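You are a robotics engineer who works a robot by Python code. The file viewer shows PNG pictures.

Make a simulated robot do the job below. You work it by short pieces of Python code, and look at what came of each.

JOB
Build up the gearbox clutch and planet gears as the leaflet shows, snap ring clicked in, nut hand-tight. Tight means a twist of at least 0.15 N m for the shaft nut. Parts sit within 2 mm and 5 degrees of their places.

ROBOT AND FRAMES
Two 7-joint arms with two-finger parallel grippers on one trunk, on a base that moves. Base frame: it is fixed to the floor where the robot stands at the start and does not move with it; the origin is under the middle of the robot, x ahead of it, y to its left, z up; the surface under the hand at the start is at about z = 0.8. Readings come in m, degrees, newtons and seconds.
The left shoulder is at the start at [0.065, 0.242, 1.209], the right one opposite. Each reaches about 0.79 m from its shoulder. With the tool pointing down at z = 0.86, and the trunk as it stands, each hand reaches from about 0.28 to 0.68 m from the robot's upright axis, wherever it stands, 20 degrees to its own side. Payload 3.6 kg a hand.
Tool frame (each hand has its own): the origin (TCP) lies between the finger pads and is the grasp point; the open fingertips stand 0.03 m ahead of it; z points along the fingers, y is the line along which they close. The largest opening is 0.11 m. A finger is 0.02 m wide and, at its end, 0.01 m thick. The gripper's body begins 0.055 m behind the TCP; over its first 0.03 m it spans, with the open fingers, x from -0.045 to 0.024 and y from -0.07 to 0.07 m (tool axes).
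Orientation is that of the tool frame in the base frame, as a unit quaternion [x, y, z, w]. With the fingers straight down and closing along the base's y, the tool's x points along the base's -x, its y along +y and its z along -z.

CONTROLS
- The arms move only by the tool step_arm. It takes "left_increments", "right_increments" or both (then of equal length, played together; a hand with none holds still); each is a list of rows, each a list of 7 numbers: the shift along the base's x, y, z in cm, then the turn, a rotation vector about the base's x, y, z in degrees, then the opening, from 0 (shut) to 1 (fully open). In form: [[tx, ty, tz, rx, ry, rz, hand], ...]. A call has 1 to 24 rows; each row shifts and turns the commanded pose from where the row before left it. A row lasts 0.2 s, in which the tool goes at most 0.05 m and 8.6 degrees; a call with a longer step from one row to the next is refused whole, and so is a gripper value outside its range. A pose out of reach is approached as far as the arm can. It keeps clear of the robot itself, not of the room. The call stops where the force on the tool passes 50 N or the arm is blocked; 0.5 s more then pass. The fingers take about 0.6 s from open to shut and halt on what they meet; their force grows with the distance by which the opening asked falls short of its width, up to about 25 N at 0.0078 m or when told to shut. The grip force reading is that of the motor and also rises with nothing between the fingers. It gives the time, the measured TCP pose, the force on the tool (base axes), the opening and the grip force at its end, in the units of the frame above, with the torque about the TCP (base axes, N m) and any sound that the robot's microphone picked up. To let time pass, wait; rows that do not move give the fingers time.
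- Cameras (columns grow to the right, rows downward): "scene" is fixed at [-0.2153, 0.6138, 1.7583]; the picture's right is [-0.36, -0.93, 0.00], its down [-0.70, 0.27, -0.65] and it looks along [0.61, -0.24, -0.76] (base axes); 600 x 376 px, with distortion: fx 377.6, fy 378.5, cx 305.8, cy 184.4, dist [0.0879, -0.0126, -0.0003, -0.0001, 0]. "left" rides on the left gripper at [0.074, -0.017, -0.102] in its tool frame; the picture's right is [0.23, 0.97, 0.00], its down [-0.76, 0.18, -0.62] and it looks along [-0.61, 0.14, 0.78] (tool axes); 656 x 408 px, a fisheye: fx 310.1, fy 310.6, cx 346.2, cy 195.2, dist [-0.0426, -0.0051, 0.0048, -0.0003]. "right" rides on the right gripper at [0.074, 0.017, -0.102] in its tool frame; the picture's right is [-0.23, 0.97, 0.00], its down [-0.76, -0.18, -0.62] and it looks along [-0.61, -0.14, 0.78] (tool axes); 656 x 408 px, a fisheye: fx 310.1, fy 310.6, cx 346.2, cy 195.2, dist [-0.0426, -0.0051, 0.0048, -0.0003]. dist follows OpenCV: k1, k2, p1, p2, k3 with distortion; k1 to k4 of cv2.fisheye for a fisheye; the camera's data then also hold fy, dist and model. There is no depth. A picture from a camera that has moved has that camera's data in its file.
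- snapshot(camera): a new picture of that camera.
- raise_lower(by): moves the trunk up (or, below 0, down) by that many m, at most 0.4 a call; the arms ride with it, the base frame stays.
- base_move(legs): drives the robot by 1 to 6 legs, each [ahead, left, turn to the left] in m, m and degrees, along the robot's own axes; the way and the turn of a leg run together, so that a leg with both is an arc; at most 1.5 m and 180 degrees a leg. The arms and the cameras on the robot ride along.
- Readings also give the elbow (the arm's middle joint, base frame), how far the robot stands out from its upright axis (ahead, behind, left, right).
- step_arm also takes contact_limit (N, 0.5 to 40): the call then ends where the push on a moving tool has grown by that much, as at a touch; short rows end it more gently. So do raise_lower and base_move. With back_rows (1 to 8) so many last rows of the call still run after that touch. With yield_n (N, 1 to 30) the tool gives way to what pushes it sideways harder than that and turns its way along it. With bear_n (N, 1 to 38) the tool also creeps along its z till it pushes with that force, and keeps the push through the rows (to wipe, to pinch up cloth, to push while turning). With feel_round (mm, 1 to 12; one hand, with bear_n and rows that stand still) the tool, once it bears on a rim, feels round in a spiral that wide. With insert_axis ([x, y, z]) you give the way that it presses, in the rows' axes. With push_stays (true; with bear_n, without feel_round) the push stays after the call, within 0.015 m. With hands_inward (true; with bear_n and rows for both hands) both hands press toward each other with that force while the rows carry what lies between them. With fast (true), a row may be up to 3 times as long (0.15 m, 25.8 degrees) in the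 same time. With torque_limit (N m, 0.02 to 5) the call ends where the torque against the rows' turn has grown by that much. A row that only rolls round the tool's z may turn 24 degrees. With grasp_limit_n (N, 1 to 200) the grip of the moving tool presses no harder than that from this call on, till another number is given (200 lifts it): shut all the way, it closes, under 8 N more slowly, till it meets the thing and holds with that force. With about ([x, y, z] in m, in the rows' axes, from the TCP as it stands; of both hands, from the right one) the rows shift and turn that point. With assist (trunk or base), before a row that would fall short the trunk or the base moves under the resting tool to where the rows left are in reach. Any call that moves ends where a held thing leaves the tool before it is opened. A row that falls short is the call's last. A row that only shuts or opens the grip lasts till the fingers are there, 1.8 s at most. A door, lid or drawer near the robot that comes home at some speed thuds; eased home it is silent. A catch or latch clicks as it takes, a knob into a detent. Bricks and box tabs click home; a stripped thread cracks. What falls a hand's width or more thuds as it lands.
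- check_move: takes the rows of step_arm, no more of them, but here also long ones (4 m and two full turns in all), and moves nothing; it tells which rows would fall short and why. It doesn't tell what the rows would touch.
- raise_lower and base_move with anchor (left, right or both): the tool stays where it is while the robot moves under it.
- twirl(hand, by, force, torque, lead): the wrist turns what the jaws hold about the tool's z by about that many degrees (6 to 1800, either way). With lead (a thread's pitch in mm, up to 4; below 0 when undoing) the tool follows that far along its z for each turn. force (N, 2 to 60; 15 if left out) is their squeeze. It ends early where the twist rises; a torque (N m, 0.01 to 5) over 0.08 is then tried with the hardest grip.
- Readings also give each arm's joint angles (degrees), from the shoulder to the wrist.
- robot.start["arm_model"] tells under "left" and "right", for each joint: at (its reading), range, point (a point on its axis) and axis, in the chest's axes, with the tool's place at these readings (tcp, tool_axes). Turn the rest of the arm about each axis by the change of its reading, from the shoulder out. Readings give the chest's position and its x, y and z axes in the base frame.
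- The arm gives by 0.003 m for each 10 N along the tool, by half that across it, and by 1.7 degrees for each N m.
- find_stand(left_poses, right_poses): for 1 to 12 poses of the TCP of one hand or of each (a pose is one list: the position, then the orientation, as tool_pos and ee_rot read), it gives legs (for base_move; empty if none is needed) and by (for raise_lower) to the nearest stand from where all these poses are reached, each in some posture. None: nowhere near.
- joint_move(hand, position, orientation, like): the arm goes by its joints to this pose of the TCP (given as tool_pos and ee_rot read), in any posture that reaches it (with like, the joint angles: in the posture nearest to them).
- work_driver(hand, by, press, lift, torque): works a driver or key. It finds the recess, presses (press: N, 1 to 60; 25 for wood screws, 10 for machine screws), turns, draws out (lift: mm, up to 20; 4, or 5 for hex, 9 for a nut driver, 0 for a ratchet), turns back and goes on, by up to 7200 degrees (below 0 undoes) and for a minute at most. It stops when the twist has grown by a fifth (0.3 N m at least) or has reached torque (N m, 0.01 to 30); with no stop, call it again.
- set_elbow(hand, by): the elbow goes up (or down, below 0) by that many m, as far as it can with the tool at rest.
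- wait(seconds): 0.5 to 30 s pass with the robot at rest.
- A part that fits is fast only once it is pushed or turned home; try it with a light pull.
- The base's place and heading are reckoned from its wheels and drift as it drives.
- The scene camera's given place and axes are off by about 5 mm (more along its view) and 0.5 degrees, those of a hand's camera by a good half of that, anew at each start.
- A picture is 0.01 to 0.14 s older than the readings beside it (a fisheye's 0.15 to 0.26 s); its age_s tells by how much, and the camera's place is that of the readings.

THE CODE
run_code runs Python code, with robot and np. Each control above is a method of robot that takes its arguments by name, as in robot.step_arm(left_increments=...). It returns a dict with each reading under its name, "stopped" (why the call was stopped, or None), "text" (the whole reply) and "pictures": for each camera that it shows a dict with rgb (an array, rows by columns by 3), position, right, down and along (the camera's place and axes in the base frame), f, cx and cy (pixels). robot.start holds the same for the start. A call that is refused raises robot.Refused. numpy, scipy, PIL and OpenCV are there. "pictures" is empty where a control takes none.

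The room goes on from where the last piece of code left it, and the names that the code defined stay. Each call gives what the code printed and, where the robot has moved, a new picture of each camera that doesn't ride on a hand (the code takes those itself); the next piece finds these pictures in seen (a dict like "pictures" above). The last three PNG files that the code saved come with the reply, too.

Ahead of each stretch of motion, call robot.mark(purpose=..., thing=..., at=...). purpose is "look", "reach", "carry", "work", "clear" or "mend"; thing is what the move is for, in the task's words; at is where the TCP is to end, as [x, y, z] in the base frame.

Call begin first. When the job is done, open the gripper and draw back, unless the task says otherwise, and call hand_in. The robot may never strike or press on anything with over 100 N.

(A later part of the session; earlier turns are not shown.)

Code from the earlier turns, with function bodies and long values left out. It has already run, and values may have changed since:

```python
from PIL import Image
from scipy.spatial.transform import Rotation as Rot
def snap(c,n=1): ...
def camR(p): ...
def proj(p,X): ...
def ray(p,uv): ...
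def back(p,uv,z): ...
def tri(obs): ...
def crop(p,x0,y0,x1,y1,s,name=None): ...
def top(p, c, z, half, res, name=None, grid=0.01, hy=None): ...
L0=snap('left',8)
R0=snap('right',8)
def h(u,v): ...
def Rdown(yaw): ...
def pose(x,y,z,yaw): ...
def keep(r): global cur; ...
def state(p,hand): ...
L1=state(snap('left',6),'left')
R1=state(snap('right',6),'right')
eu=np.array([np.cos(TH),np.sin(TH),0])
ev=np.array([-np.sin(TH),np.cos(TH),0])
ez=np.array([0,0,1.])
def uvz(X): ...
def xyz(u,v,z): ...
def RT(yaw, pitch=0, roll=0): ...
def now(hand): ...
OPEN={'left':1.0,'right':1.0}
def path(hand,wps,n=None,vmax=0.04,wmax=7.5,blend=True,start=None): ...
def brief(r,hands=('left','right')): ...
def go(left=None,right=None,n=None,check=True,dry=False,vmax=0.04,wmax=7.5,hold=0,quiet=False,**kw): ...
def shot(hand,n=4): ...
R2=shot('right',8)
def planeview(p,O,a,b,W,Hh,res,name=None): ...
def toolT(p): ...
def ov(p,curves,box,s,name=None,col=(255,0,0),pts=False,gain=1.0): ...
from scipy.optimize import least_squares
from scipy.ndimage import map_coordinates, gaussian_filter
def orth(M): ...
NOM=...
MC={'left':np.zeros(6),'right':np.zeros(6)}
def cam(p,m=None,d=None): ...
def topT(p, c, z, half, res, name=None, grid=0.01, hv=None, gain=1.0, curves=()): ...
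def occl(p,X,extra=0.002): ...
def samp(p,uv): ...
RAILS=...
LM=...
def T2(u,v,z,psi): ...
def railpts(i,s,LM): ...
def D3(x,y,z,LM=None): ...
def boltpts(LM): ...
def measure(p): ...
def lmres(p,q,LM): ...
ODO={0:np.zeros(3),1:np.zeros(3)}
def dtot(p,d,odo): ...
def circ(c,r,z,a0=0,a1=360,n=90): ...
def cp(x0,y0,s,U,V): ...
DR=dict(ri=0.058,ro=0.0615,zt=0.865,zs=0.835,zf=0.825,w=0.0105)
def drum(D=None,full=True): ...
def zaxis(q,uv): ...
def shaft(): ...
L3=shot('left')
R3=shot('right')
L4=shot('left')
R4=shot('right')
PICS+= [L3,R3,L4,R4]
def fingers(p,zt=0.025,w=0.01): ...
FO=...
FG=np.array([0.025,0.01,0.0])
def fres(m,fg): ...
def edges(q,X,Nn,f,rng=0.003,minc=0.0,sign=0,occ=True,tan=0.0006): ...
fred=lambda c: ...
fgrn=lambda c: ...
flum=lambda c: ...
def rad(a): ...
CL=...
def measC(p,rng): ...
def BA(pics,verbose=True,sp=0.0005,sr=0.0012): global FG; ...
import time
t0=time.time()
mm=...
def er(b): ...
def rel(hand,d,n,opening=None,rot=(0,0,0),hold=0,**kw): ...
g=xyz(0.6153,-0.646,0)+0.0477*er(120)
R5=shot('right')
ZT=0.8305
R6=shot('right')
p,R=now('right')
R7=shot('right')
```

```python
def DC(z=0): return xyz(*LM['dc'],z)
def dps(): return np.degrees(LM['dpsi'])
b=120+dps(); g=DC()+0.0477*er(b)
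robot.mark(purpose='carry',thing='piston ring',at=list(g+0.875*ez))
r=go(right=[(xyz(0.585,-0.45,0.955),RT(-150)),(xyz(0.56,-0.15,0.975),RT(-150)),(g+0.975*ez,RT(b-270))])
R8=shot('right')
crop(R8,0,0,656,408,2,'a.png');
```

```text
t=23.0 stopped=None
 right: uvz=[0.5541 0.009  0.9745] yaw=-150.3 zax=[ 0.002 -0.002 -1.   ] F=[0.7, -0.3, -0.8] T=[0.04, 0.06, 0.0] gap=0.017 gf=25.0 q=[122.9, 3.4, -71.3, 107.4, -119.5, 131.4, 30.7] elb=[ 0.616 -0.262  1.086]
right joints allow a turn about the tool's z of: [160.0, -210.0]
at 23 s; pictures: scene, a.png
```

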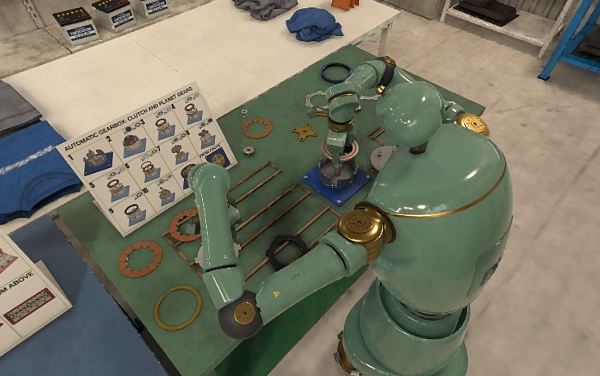

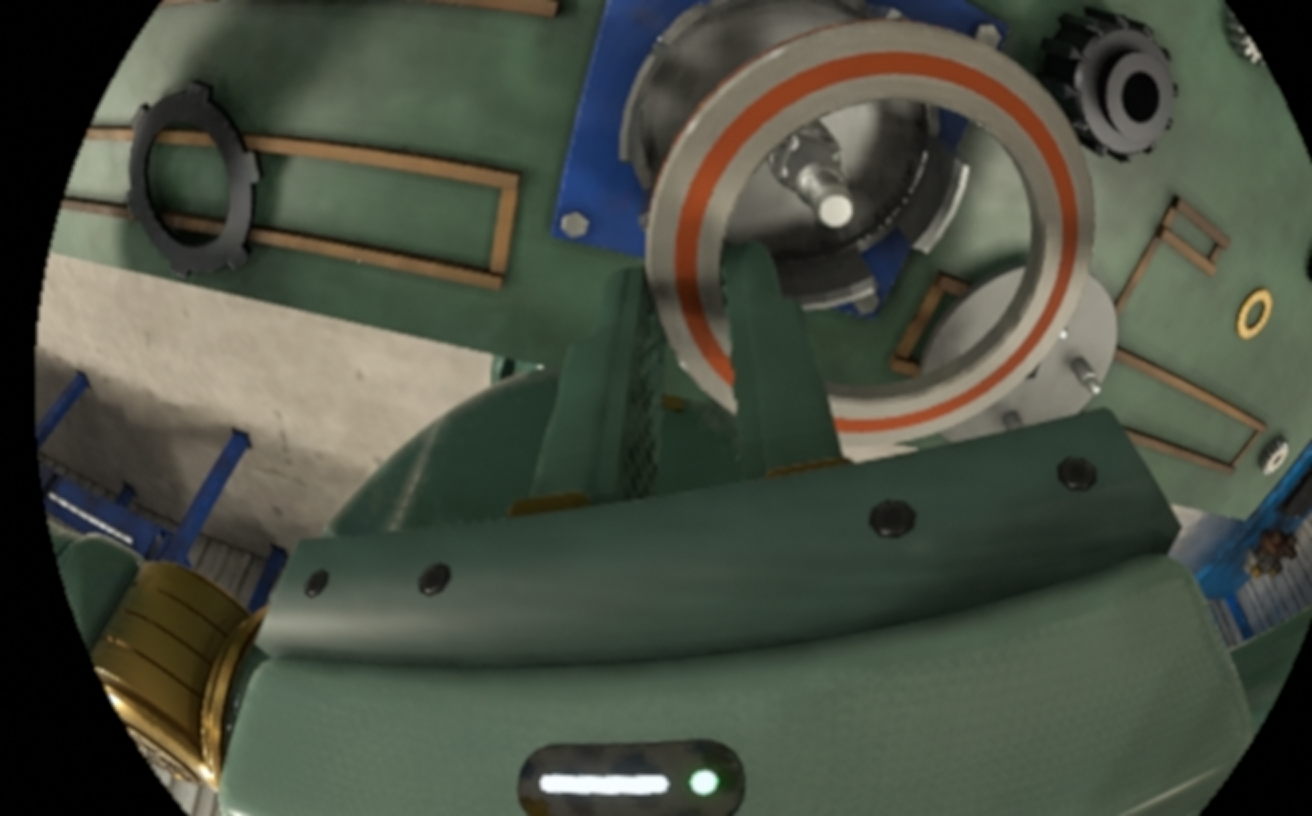

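```python
for p in (R5,R8): p['stand']=1
PICS+=[R5,R8]
for it in range(2):
    [measure(p) for p in PICS]; mm=[measC(p,0.003) for p in PICS]; BA(PICS,verbose=it==1)
def toolP(p):
    t,R=toolT(p)
    if p.get('d') is not None: t=t+p['d'][:3]; R=Rot.from_rotvec(p['d'][3:])*R
    return t,R
def fitrings(q,c,specs,free=('u','v'),rng=0.002,its=3,tilt=(0,0),freer=False,verbose=True):
    """c=[u,v,z]; specs: list of (r,dz,f,sign,minc,angles or None)"""
    x=dict(u=c[0],v=c[1],z=c[2],a=tilt[0],b=tilt[1]); rs=np.array([s[0] for s in specs],float)
    def pts(x,r,dz,a):
        N=rad(a); return xyz(x['u'],x['v'],x['z']+dz)+r*N+(r*(x['a']*(N@eu)+x['b']*(N@ev)))[:,None]*ez
    for it in range(its):
        M=[]
        for r,s in zip(rs,specs):
            a=np.arange(0,360,4.) if len(s)<6 or s[5] is None else np.asarray(s[5],float)
            i,uv,nn,off=edges(q,pts(x,r,s[1],a),rad(a),s[2],rng if it<its-1 else min(rng,0.0015),s[4],s[3]); M.append((a[i],uv,nn))
        def f(y):
            xx=dict(x); xx.update(zip(free,y)); rr=y[len(free):] if freer else rs
            return np.concatenate([((proj(q,pts(xx,r,s[1],a))-uv)*nn).sum(1) for r,s,(a,uv,nn) in zip(rr,specs,M) if len(a)]+[(np.array(rr)-rs)*10])
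        y0=np.r_[[x[k] for k in free],rs if freer else []]
        s=least_squares(f,y0,loss='cauchy',f_scale=0.3,x_scale=1e-3); x.update(zip(free,s.x))
        if freer: rs=s.x[len(free):]
    if verbose: print({k:round(float(v),4) for k,v in x.items()},rs.round(4),[len(m[0]) for m in M],'mad px',np.median(np.abs(s.fun)).round(2))
    return x,rs
PIS=[(0.046,0,fred,1,0.05),(0.0502,0,fred,-1,0.05),(0.0565,0,flum,-1,0.05),(0.040,0,flum,1,0.05)]
for p in (R4,R5,R6):
    x,rs=fitrings(cam(p),[0.6153,-0.646,0.8106],PIS,('u','v'),freer=True)
t,R=toolP(R6); cP=R.inv().apply(xyz(x['u'],x['v'],x['z'])-t); print('in tool',cP)
t,R=toolP(R8); c=uvz(t+R.apply(cP))
x,_=fitrings(cam(R8),c,[(r,)+s[1:] for r,s in zip(rs,PIS)][:2],('u','v','z','a','b')); print(c)
ov(cam(R8),drum()+shaft(),(270,0,520,170),5,'a.png',gain=1.3);
```

```text
left 111 rms 0.14 [ 0.12 -0.02  0.22] [ 0.   -0.01 -0.05]
right 148 rms 0.23 [-0.12  0.02 -0.07] [-0.01  0.    0.1 ]
left 81 rms 0.16 [-0.03  0.14  0.22] [-0.02 -0.    0.01]
right 99 rms 0.15 [0.09 0.7  0.02] [ 0.02 -0.01 -0.03]
right 95 rms 0.17 [-0.94 -0.6  -0.44] [ 0.    0.07 -0.04]
left 44 rms 0.2 [-0.17  0.03 -0.13] [-0.01  0.03  0.07]
right 47 rms 0.09 [-0.42 -0.28 -0.07] [-0.02  0.04  0.  ]
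left 25 rms 0.25 [ 0.02 -0.52  0.11] [ 0.02 -0.05 -0.01]
right 40 rms 0.2 [ 0.79  0.08 -0.01] [-0.01 -0.02  0.01]
right 25 rms 0.2 [0.03 0.18 0.29] [0.01 0.02 0.  ]
right 22 rms 0.35 [ 0.53  0.18 -0.2 ] [-0.01 -0.04 -0.05]
left [-3.9   1.92  1.73] [-0.08 -0.27  0.  ] sd [0.51 0.31 2.15]
right [-2.98 -0.23 -1.35] [-0.15 -0.04  0.41] sd [0.49 0.26 2.14]
finger [0.027  0.0097 0.0009] [ 0.7 -0.1  0.2 -0.  -0.3 -0.1 -1.6  2.4 -0.9  0.4  0.2  2.2 -0.2 -0.
 -0.5 -0.7 -0.5  0.2  0.4 -0.6  0.9 -1.2  1.   0.1  0.   0.7]
{'rc': array([ 0.7955,  0.7398,  0.6556,  0.5995,  0.5149,  0.4586,  0.5255,
        0.4695,  0.6334,  0.6119,  0.0764,  0.0765,  0.0757,  0.4926,
       -0.145 , -0.2748, -0.5733]), 'rz': np.float64(0.8062), 'psi': np.float64(-0.0062), 'dc': array([ 0.5769, -0.0325]), 'dpsi': np.float64(-0.0055), 'bz': np.float64(0.816), 'bh': np.float64(0.0741)} {0: array([-0.00096066,  0.00085511, -0.00019995]), 1: array([0., 0., 0.])}
{'pis_o': array([ 0.6153, -0.6456,  0.8114,  0.0497]), 'fr1': array([0.7707, 0.4208, 0.8116, 0.0583]), 'fr2': array([0.7774, 0.5774, 0.8056, 0.0574]), 'snap': array([0.5827, 0.5855, 0.8057, 0.0592]), 'thr': array([ 0.604 , -0.4291,  0.8034,  0.0236]), 'fr3': array([ 0.9623, -0.0158,  0.8063,  0.0572])}
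{'u': 0.6151, 'v': -0.6458, 'z': 0.8106, 'a': 0.0, 'b': 0.0} [0.0464 0.0497 0.0563 0.0401] [72, 72, 73, 72] mad px 0.18
{'u': 0.6149, 'v': -0.6462, 'z': 0.8106, 'a': 0.0, 'b': 0.0} [0.0461 0.0501 0.056  0.0404] [72, 71, 70, 65] mad px 0.15
{'u': 0.6164, 'v': -0.6457, 'z': 0.8106, 'a': 0.0, 'b': 0.0} [0.0463 0.0504 0.0563 0.0407] [61, 62, 55, 57] mad px 0.17
in tool [-0.00012364  0.0479375   0.01969625]
{'u': 0.5785, 'v': -0.0328, 'z': 0.9548, 'a': 0.0045, 'b': -0.0001} [0.0463 0.0504] [61, 62] mad px 0.26
[ 0.57831924 -0.03284748  0.95476493]
at 23 s; pictures: a.png
```

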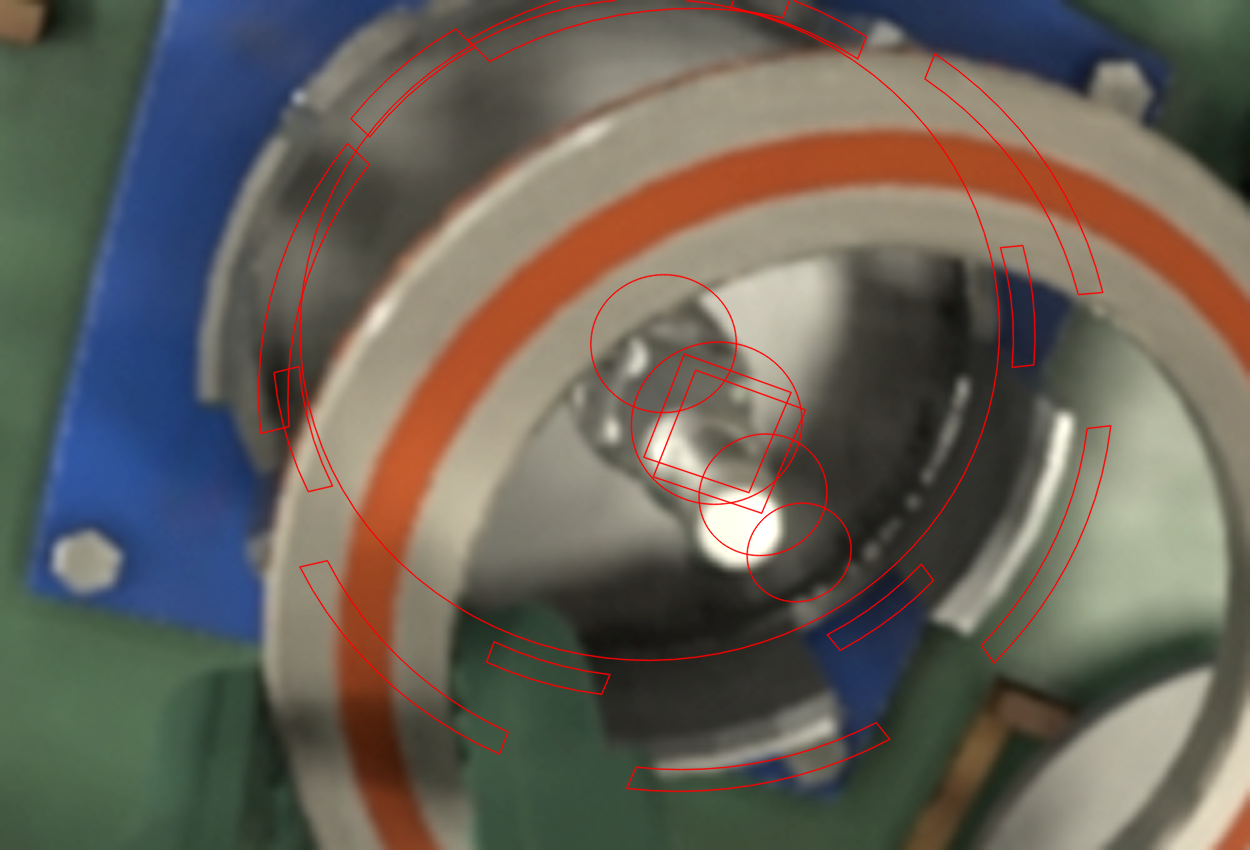

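```python
for i in range(4):
    r=robot.snapshot(camera='right'); p=r['pictures']['right']
    print({k:v for k,v in r.items() if k!='pictures'},p['age_s'],uvz(p['position']).round(4),np.abs(p['rgb'].astype(float)-R8['rgbf']).mean())
print(uvz(R8['position']),uvz(cam(R8)['position']),R8['age_s'])
R8b=shot('right')
ov(cam(R8b),drum()+shaft(),(270,0,520,170),5,'a.png',gain=1.3);
topT(cam(R8b),(0.56,-0.05),0.807,0.15,0.0006,'b.png',0.02,0.45);
```

```text
{'stopped': None, 'text': 'taken', 'taken': ''} 0.251 [0.6261 0.033  1.0761] 2.9863349747927628
{'stopped': None, 'text': 'taken', 'taken': ''} 0.251 [0.6261 0.033  1.0761] 6.476432042583293
{'stopped': None, 'text': 'taken', 'taken': ''} 0.251 [0.6261 0.033  1.0761] 5.286492893651363
{'stopped': None, 'text': 'taken', 'taken': ''} 0.251 [0.6261 0.033  1.0761] 0.8627591089789575
[0.62605939 0.03301535 1.0761    ] [0.62481099 0.02998605 1.07778844] 0.251
at 23 s; pictures: a.png, b.png
```

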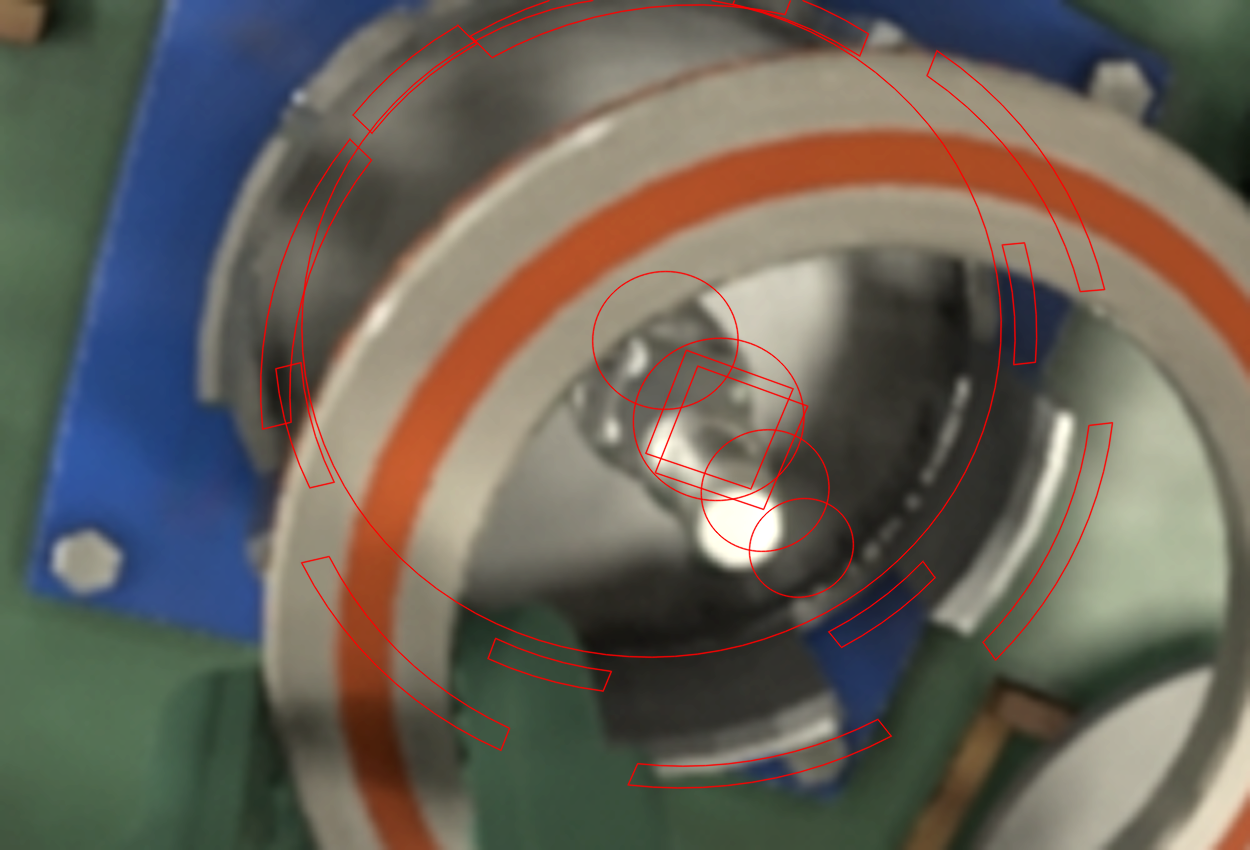

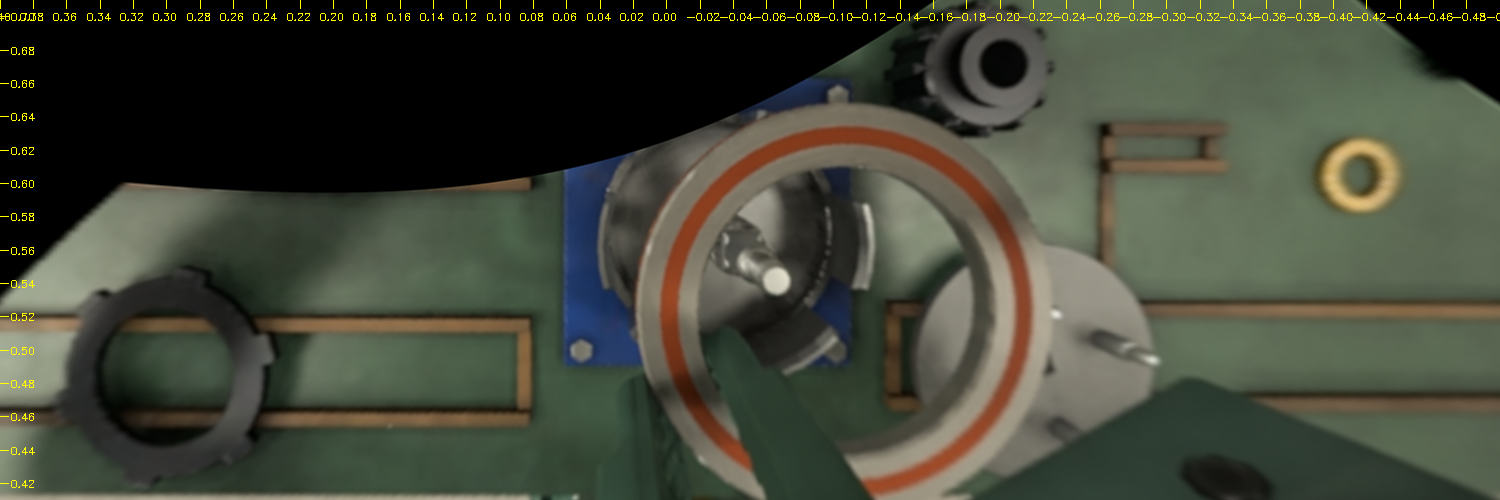

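```python
r=keep(robot.wait(seconds=0.5));brief(r)
R9=shot('right');L9=shot('left');print(R9['age_s'])
ov(cam(R9),drum()+shaft(),(270,0,520,170),5,'a.png',gain=1.3);
print(np.abs(L9['rgbf']-L4['rgbf']).mean())
d=np.abs(L9['rgbf']/L9['rgbf'].mean()-L4['rgbf']/L4['rgbf'].mean()).mean(-1); Image.fromarray(np.clip(d*400,0,255).astype(np.uint8)).save('b.png')
```

```text
t=23.5 stopped=None
 left: uvz=[0.6018 0.4012 0.939 ] yaw=-85.8 zax=[-0.006  0.001 -1.   ] F=[0.8, -0.4, -0.5] T=[0.01, -0.01, -0.01] gap=0.0496 gf=0.1 q=[102.0, 85.0, -57.3, 116.3, 161.0, -147.7, 7.5] elb=[0.364 0.522 1.018]
 right: uvz=[0.5544 0.0088 0.9744] yaw=-150.3 zax=[ 0.  0. -1.] F=[-0.3, -0.2, -0.6] T=[0.04, 0.04, 0.02] gap=0.017 gf=25.5 q=[122.8, 3.4, -71.3, 107.4, -119.5, 131.4, 30.7] elb=[ 0.615 -0.26   1.085]
0.229
7.2037864
at 24 s; pictures: scene, a.png, b.png
```

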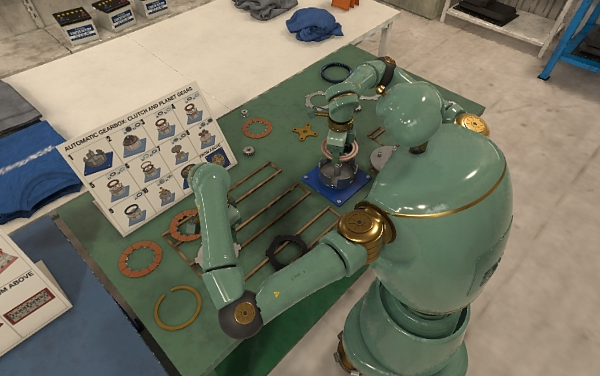

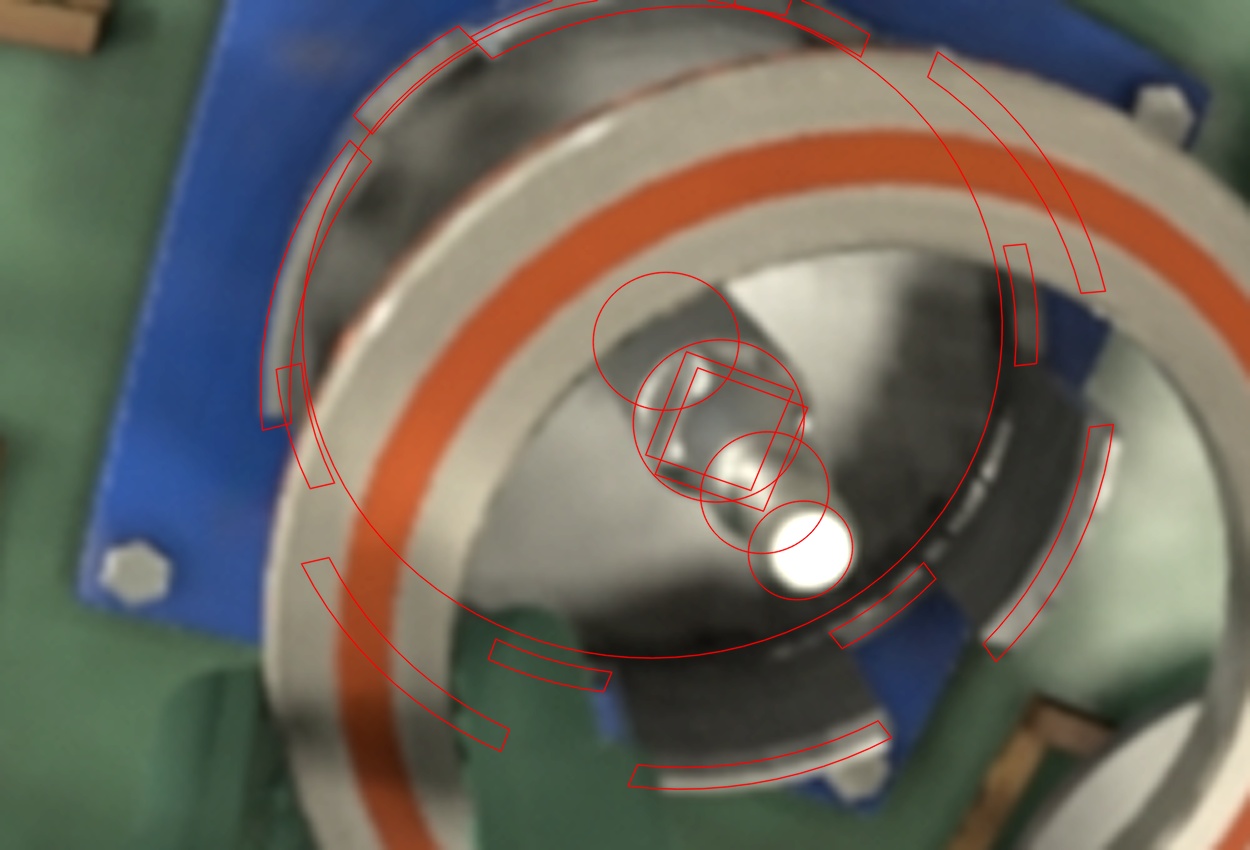

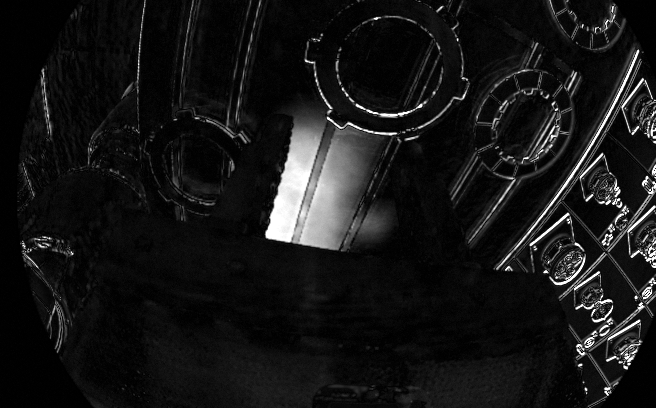

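```python
LM.update(hp=0.0845,zp=0.812,zb=0.802)
fblu=lambda c:(c[...,2]-c[...,1])/(c.sum(-1)+20)
SN=np.array([[1,0],[0,1],[-1,0],[0,-1.]])
def platepts(k,s,topf,L):
    n=SN[k]; return D3(n[:,0]*L['hp']-n[:,1]*s,n[:,1]*L['hp']+n[:,0]*s,np.where(topf,L['zp'],L['zb']),L)
def hidden_by_drum(q,X,r=0.072,zt=0.93):
    o=q['position']; m=np.zeros(len(X),bool); c=DC()
    for z in np.linspace(0.815,zt,24):
        Y=X+(o-X)*((z-X[:,2])/(o[2]-X[:,2]))[:,None]; m|=np.linalg.norm((Y-c)[:,:2],axis=1)<(r if z<DR.get('ztop',0.875) else 0.02)
    return m
def measP(p,rng=0.003):
    q=cam(p); k=np.repeat(np.arange(4),14); s=np.tile(np.linspace(-0.076,0.076,14),4)
    N3=D3(SN[k,0],SN[k,1],0)-D3(0*s,0*s,0); topf=((q['position']-DC())*N3).sum(1)<LM['hp']
    X=platepts(k,s,topf,LM); i,uv,nn,off=edges(q,X,N3,fblu,rng,0.07,-1,tan=0.002)
    ci=samp(q,proj(q,X[i]+(off-0.003)[:,None]*N3[i])); co=samp(q,proj(q,X[i]+(off+0.003)[:,None]*N3[i]))
    ok=(fblu(ci)>0.04)&(fgrn(co)>0.035)&~hidden_by_drum(q,X[i],DR.get('rr',0.066)); i=i[ok]
    p['mp']=(k[i],s[i],topf[i],uv[ok],nn[ok]); return len(i)
def lmres(p,q,LM):
    I,Ss,UV,NN,Bm=p['meas']; r=[]
    if len(I): r.append(((proj(q,railpts(I,Ss,LM))-UV)*NN).sum(1)/0.8)
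    if Bm:
        bp=proj(q,boltpts(LM)); r+= [(bp[k]-m)/0.35 for k,m in Bm]
    if 'mp' in p and len(p['mp'][0]):
        k,s,tf,uv,nn=p['mp']; r.append(((proj(q,platepts(k,s,tf,LM))-uv)*nn).sum(1)/0.8)
    return np.concatenate(r) if r else np.zeros(0)
from scipy.sparse import lil_matrix
def BA(pics,verbose=True):
    global FG
    stands=sorted(set(p['stand'] for p in pics)-{1})
    keys=['rc','rz','psi','dc','dpsi','bz','bh','hp','zp','zb']; cks=list(CL)
    c0=np.array([CL[k][0] for k in cks],float)
    g0=np.concatenate([MC['left'],MC['right'],FG,c0.ravel()]+[np.atleast_1d(LM[k]) for k in keys]+[ODO[s] for s in stands])
    E=np.array([p.get('e',np.zeros(6)) for p in pics]); ng=len(g0)
    def un(x):
        m={'left':x[:6],'right':x[6:12]};fg=x[12:15];i=15+c0.size;cc=x[15:i].reshape(-1,4);L={}
        for k in keys:
            n=np.size(LM[k]);L[k]=x[i:i+n] if n>1 else x[i];i+=n
        od={1:np.zeros(3)}
        for s in stands: od[s]=x[i:i+3];i+=3
        return m,fg,cc,L,od
    def f(x,E):
        m,fg,cc,L,od=un(x); R=[np.concatenate([x[:12]/np.tile(np.r_[[0.0025]*3,[0.005]*3],2),(L['rc']-np.array([r[1] for r in RAILS]))/0.02,[(L['rz']-0.804)/0.01,fg[2]/0.0003,(L['zb']+fg[0]-ZT)/0.0007,(L['zp']-0.812)/0.005],fres(m,fg),(cc-c0).ravel()/0.02])]
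        for p,e in zip(pics,E):
            q=cam(p,m[p['hand']],dtot(p,e,od[p['stand']])); r=[e/(np.r_[[0.0005]*3,[0.0014]*3]*p.get('loose',1)),lmres(p,q,L)]
            for k,(a,uv,nn) in p.get('mc',{}).items():
                if k in cks: c=cc[cks.index(k)]; r.append(((proj(q,xyz(*c[:3])+c[3]*rad(a))-uv)*nn).sum(1)/0.9)
            R.append(np.concatenate(r))
        return R
    x=g0.copy()
    for it in range(4):
        R=f(x,E); r=np.concatenate(R); ofs=np.cumsum([0]+[len(a) for a in R]); J=np.zeros((len(r),ng+E.size))
        for j in range(ng):
            y=x.copy(); y[j]+=1e-6; J[:,j]=(np.concatenate(f(y,E))-r)/1e-6
        for j in range(6):
            F=E.copy(); F[:,j]+=1e-6; d=(np.concatenate(f(x,F))-r)/1e-6
            for k in range(len(pics)): J[ofs[k+1]:ofs[k+2],ng+6*k+j]=d[ofs[k+1]:ofs[k+2]]
        dx=np.zeros(J.shape[1])
        for k in range(5):
            w=1/np.sqrt(1+((r+J@dx)/1.5)**2); A=J*w[:,None]; Hh=A.T@A+np.eye(len(dx))*1e2; dx=-np.linalg.solve(Hh,A.T@(r*w))
        x=x+dx[:ng]; E=E+dx[ng:].reshape(-1,6)
        if np.abs(dx).max()<2e-4: break
    m,FG,cc,L,od=un(x); MC.update(m); LM.update(L); ODO.update(od)
    for k,c in zip(cks,cc): CL[k][0]=list(c)
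    sd=np.sqrt(np.diag(np.linalg.inv(Hh)))
    for p,e in zip(pics,E):
        p['e']=e; p['d']=dtot(p,e,od[p['stand']])
        if verbose: r=lmres(p,cam(p),LM); print(p['hand'],p.get('loose',1),len(r),'rms',np.sqrt(np.mean(r**2)).round(2) if len(r) else None,(e[:3]*1e3).round(2),np.degrees(e[3:]).round(2))
    if verbose:
        for i,hd in enumerate(MC): print(hd,(MC[hd][:3]*1e3).round(2),np.degrees(MC[hd][3:]).round(2),'sd',(sd[6*i:6*i+3]*1e3).round(2))
        print('finger',FG.round(4),fres(m,FG).round(1)); print({k:np.round(v,4).tolist() for k,v in LM.items()},ODO); print({k:np.round(v[0],4).tolist() for k,v in CL.items()})
for p in (R2,L3,R3,R5): p['loose']=12
for p in (L1,R1,L4,R4): p['loose']=3
for p in (R9,L9): p['stand']=1
PICS=[L0,R0,L1,R1,R2,L3,R3,L4,R4,R5,R9,L9]
for p in (R9,): p['skipC']=True
def remeasure(pics,rng=0.003):
    for p in pics:
        measure(p); measP(p,rng)
        if not p.get('skipC'): measC(p,rng)
t0=time.time()
for it in range(2):
    remeasure(PICS); BA(PICS,verbose=it==1)
print(time.time()-t0,[len(p['mp'][0]) for p in PICS],[[b[0] for b in p['meas'][4]] for p in PICS])
```

```text
left 1 130 rms 0.17 [0.12 0.08 0.28] [ 0.01 -0.02 -0.01]
right 1 180 rms 0.23 [-0.12 -0.08 -0.02] [ 0.   -0.01  0.04]
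left 3 99 rms 0.26 [-0.15  0.54  0.62] [-0.09  0.05 -0.06]
right 3 134 rms 0.23 [-0.08  0.35 -0.05] [ 0.02  0.06 -0.19]
right 12 123 rms 0.23 [-1.96 -1.4  -0.99] [ 0.07 -0.04 -0.2 ]
left 12 44 rms 0.09 [ 0.48 -0.21 -0.33] [0.02 0.12 0.22]
right 12 46 rms 0.06 [-1.   -0.81 -1.07] [-0.14  0.02 -0.06]
left 3 25 rms 0.13 [-0.35 -0.53 -0.24] [ 0.16 -0.13  0.02]
right 3 40 rms 0.19 [ 0.58 -0.32 -0.12] [-0.15 -0.03 -0.06]
right 12 25 rms 0.17 [ 0.   -0.63 -0.06] [-0.08  0.11 -0.1 ]
right 1 45 rms 0.24 [ 0.09  0.48 -0.26] [ 0.01 -0.02 -0.36]
left 1 34 rms 0.18 [-0.09 -0.45 -0.04] [-0.02  0.01  0.02]
left [-4.54  2.08  1.52] [-0.07 -0.24  0.03] sd [0.47 0.36 1.76]
right [-3.54 -0.56 -1.75] [-0.16 -0.01  0.33] sd [0.48 0.34 1.76]
finger [0.0258 0.0096 0.0005] [ 0.3 -0.1 -0.1  0.   0.2 -0.  -1.1  2.5 -0.9  0.1  0.2  1.9  0.3  0.1
 -0.1 -0.7  0.   0.3  0.1 -0.6  0.6 -1.3  1.9 -0.3 -0.2  0.8]
{'rc': [0.7952, 0.7396, 0.6553, 0.5991, 0.5145, 0.4583, 0.5251, 0.469, 0.633, 0.6115, 0.0764, 0.0763, 0.0758, 0.4929, -0.145, -0.2751, -0.5744], 'rz': 0.8061, 'psi': -0.0075, 'dc': [0.5769, -0.0327], 'dpsi': -0.0072, 'bz': 0.8154, 'bh': 0.0742, 'hp': 0.0854, 'zp': 0.8107, 'zb': 0.8048} {0: array([-0.0018476 ,  0.0005312 , -0.00160677]), 1: array([0., 0., 0.])}
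{'pis_o': [0.6142, -0.6466, 0.8112, 0.0498], 'fr1': [0.7708, 0.4207, 0.8118, 0.0582], 'fr2': [0.7778, 0.5773, 0.8056, 0.0574], 'snap': [0.5833, 0.5863, 0.8051, 0.0594], 'thr': [0.6032, -0.4298, 0.8032, 0.0238], 'fr3': [0.9619, -0.0166, 0.806, 0.0573]}
10.469507217407227 [18, 33, 18, 34, 29, 0, 0, 0, 0, 0, 13, 0] [[0, 3], [0, 2, 3], [0], [0, 1], [1, 2], [], [], [], [], [], [3], []]
at 24 s; pictures: none, as the robot has not moved
```

```python
def loc(p,stand=None,rng=0.003,verbose=True,loose=1):
    """refine the tool pose of a picture on the fixed landmarks"""
    p['stand']=STAND if stand is None else stand; e=np.zeros(6); p['d']=dtot(p,e,ODO[p['stand']])
    for it in range(2):
        measure(p); measP(p,rng)
        f=lambda e: np.r_[e/(np.r_[[0.0006]*3,[0.0028]*3]*loose),lmres(p,cam(p,None,dtot(p,e,ODO[p['stand']])),LM)]
        s=least_squares(f,e,loss='soft_l1',x_scale=1e-3); e=s.x; p['e']=e; p['d']=dtot(p,e,ODO[p['stand']])
    if verbose: print('loc',p['hand'],'rails',len(p['meas'][0]),'bolts',[b[0] for b in p['meas'][4]],'plate',len(p['mp'][0]),'rms',np.sqrt(np.mean(s.fun[6:]**2)).round(2) if len(s.fun)>6 else None,'e',(uvz(e[:3])*1e3).round(2),np.degrees(uvz(e[3:])).round(2))
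    return cam(p)
STAND=1
def yawof(R): M=R.as_matrix(); return np.degrees(np.arctan2(-M[:,1]@eu,M[:,1]@ev))
b=120+dps(); Rg=RT(b-270); g=DC()-Rg.apply(cP)*[1,1,0]
r=go(right=[(g+0.905*ez,Rg)],n=4,hold=2)
R10=shot('right'); q=loc(R10); t,R=toolP(R10); c=uvz(t+R.apply(cP)); print('tcp',uvz(t),yawof(R),'ring',c,'drum',LM['dc'])
PIS=[(r_,)+s[1:] for r_,s in zip(rs,PIS)]
x,_=fitrings(q,c,PIS[:2],('u','v','a','b'))
ov(q,drum()+shaft()+fingers(q,0.026),(270,0,600,240),4,'a.png',gain=1.3);ov(q,[],(280,60,400,200),9,'b.png',gain=1.6);
```

```text
t=25.0 stopped=None
 right: uvz=[0.5535 0.0092 0.9047] yaw=-150.3 zax=[ 0.002 -0.002 -1.   ] F=[0.0, 0.6, -1.5] T=[0.02, 0.05, -0.01] gap=0.017 gf=25.3 q=[113.5, 3.9, -76.1, 113.1, -126.3, 127.0, 35.7] elb=[ 0.625 -0.26   1.033]
right joints allow a turn about the tool's z of: [160.0, -210.0]
loc right rails 32 bolts [] plate 14 rms 0.33 e [-0.5   0.65 -0.62] [ 0.    0.08 -0.26]
tcp [0.55304112 0.00987232 0.90407941] -150.5335250622368 ring [ 0.57652907 -0.03196164  0.88447845] drum [ 0.57685681 -0.03272296]
{'u': 0.5762, 'v': -0.0319, 'z': 0.8845, 'a': 0.0081, 'b': -0.0071} [0.0463 0.0504] [60, 61] mad px 0.3
at 25 s; pictures: scene, a.png, b.png
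```

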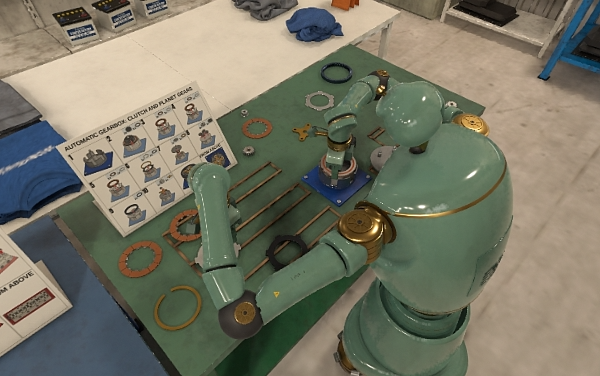

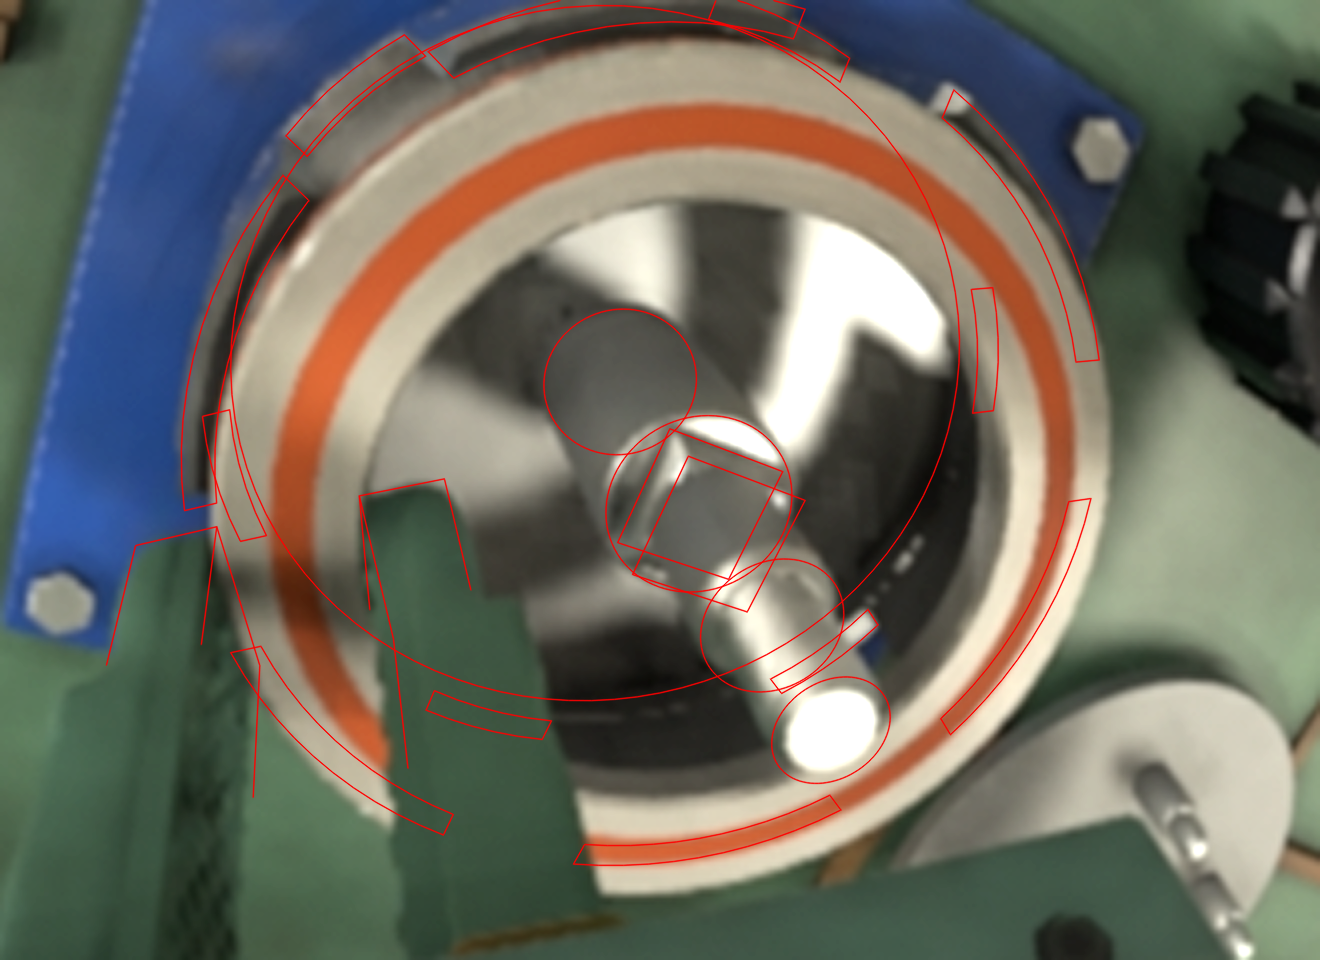

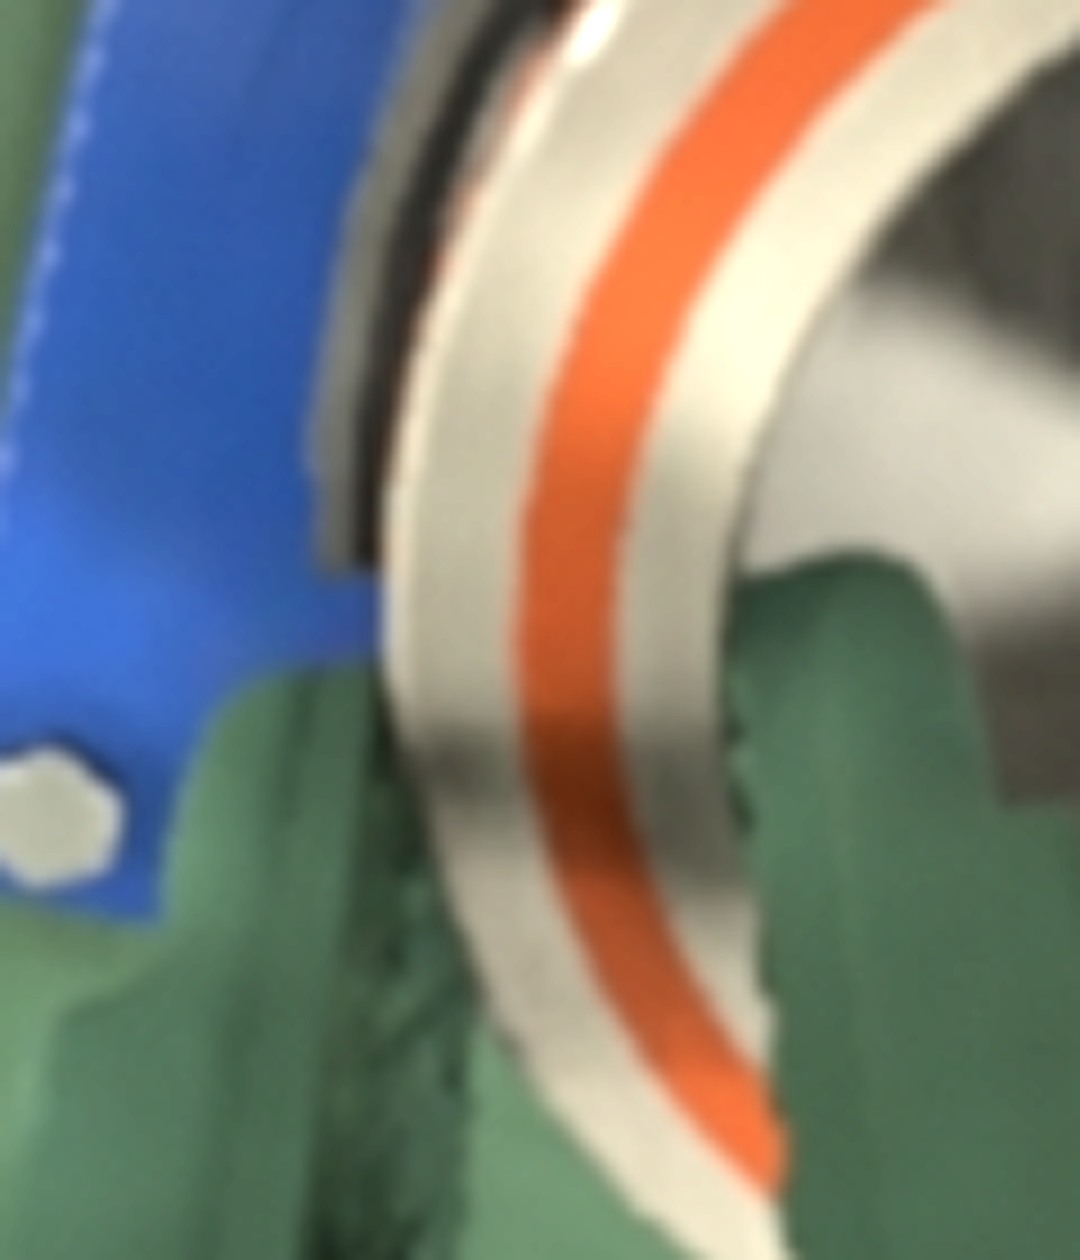

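```python
DR.update(zt=0.870,zs=0.8385,zf=0.832)
d=DC()-xyz(0.5763,-0.0319,0)
rows=[list(np.r_[d*100+[0,0,-0.3],0,0,0,0])]+[[0,0,-0.15,0,0,0,0]]*7+[[0,0,-0.3,0,0,0,0]]*7
r=keep(robot.step_arm(right_increments=rows,contact_limit=4)); brief(r,['right'])
r=keep(robot.wait(seconds=0.5)); brief(r,['right'])
R11=shot('right'); q=loc(R11)
ov(q,[],(270,0,600,240),4,'a.png',gain=1.3);
```

```text
t=26.7 stopped=stopped in row 6 (right hand): the force on the tool changed by as much as was asked; the commanded pose now lies on the row's line, as far along as the tool got
 right: uvz=[0.5536 0.0083 0.8966] yaw=-150.4 zax=[ 0.002  0.002 -1.   ] F=[0.4, 0.9, -1.0] T=[0.11, 0.04, 0.03] gap=0.017 gf=24.9 q=[112.6, 4.3, -76.9, 113.6, -126.9, 126.2, 36.1] elb=[ 0.625 -0.265  1.03 ]
right joints allow a turn about the tool's z of: [160.0, -220.0]
stopped in row 6 (right hand): the force on the tool changed by as much as was asked; the commanded pose now lies on the row's line, as far along as the tool got
t=27.2 stopped=None
 right: uvz=[0.5536 0.0082 0.8966] yaw=-150.4 zax=[ 0.002  0.002 -1.   ] F=[0.4, 0.3, -0.8] T=[0.07, 0.09, 0.01] gap=0.017 gf=25.3 q=[112.6, 4.3, -76.9, 113.6, -126.9, 126.2, 36.1] elb=[ 0.625 -0.265  1.03 ]
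loc right rails 29 bolts [] plate 14 rms 0.31 e [-0.    0.37 -0.33] [-0.01  0.04 -0.14]
at 27 s; pictures: scene, a.png
```

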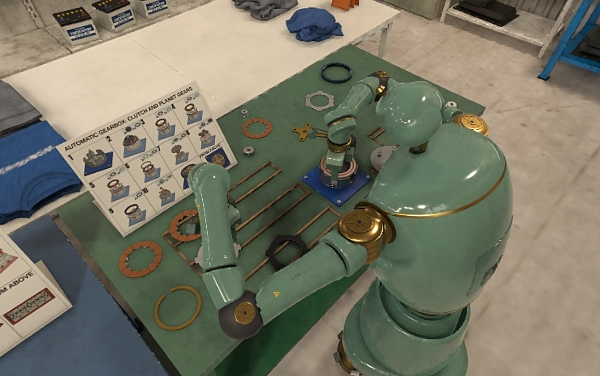

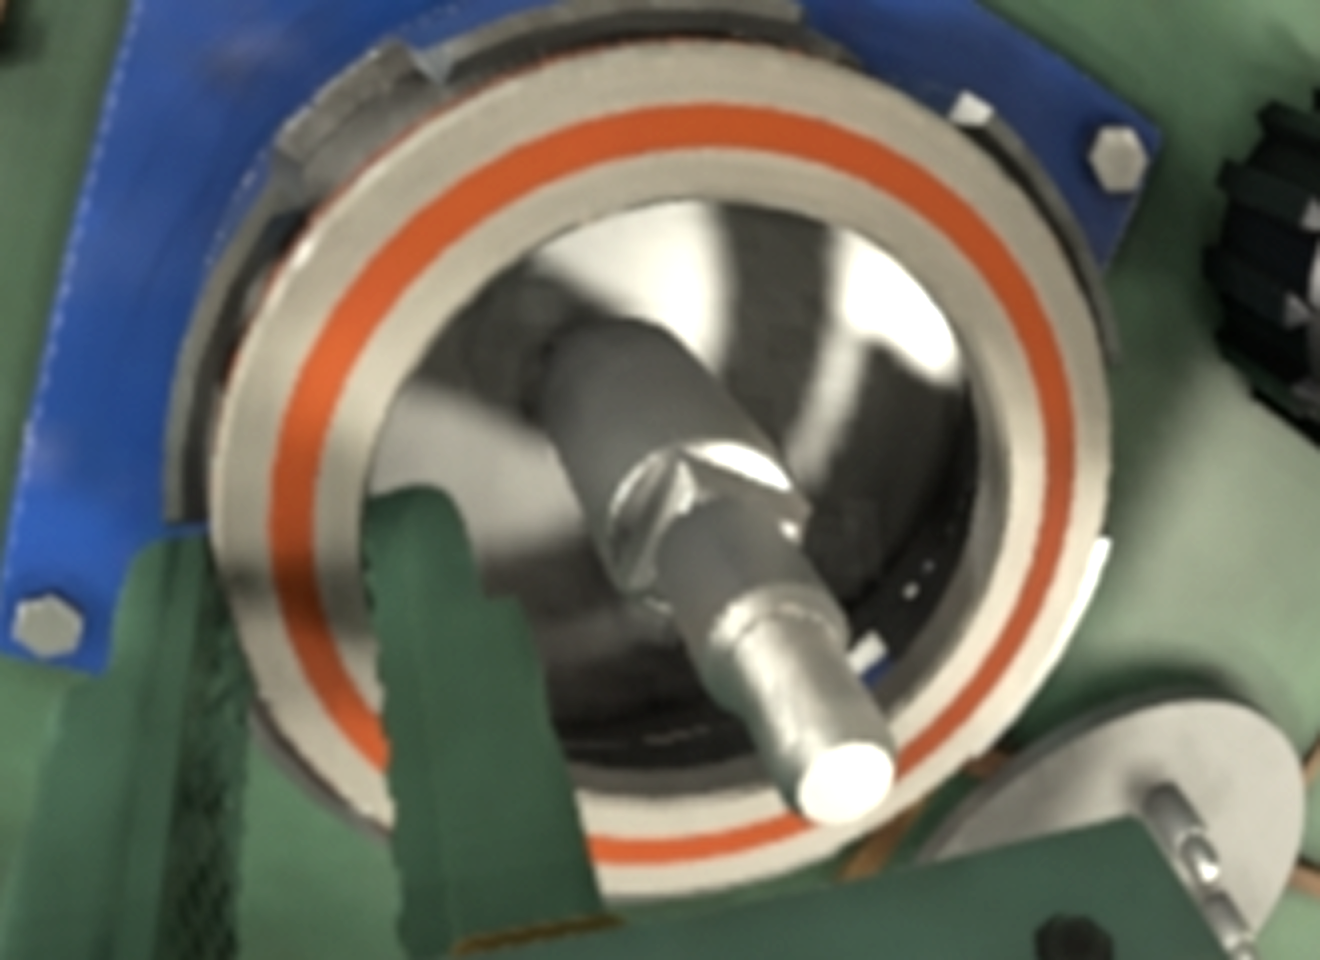

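```python
t,R=now('right'); tx=R.apply([1,0,0]); ty=R.apply([0,1,0])
rows=[list(np.r_[tx*0.09+[0,0,0.03],0,0,0,0])]+[[0,0,-0.1,0,0,0,0]]*5+[[0,0,-0.3,0,0,0,0]]*7
r=keep(robot.step_arm(right_increments=rows,contact_limit=5)); brief(r,['right'])
r=keep(robot.wait(seconds=0.5)); brief(r,['right'])
R12=shot('right'); q=loc(R12)
ov(q,[],(270,0,600,240),4,'a.png',gain=1.3);
```

```text
t=28.7 stopped=stopped in row 5 (right hand): the force on the tool changed by as much as was asked; the commanded pose now lies on the row's line, as far along as the tool got
 right: uvz=[0.5544 0.0099 0.8976] yaw=-150.3 zax=[ 0.002 -0.002 -1.   ] F=[-1.3, -1.2, -0.4] T=[0.0, 0.08, 0.01] gap=0.017 gf=24.9 q=[112.7, 4.1, -77.0, 113.3, -126.7, 126.2, 36.0] elb=[ 0.624 -0.268  1.031]
right joints allow a turn about the tool's z of: [160.0, -210.0]
stopped in row 5 (right hand): the force on the tool changed by as much as was asked; the commanded pose now lies on the row's line, as far along as the tool got
t=29.2 stopped=None
 right: uvz=[0.5544 0.0099 0.8976] yaw=-150.3 zax=[ 0.002 -0.002 -1.   ] F=[-0.4, -2.0, -1.0] T=[0.01, 0.09, 0.04] gap=0.017 gf=25.5 q=[112.7, 4.1, -77.0, 113.3, -126.7, 126.2, 36.0] elb=[ 0.624 -0.268  1.031]
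loc right rails 32 bolts [] plate 14 rms 0.28 e [-0.59 -0.31 -0.72] [-0.01  0.13 -0.24]
at 29 s; pictures: scene, a.png
```

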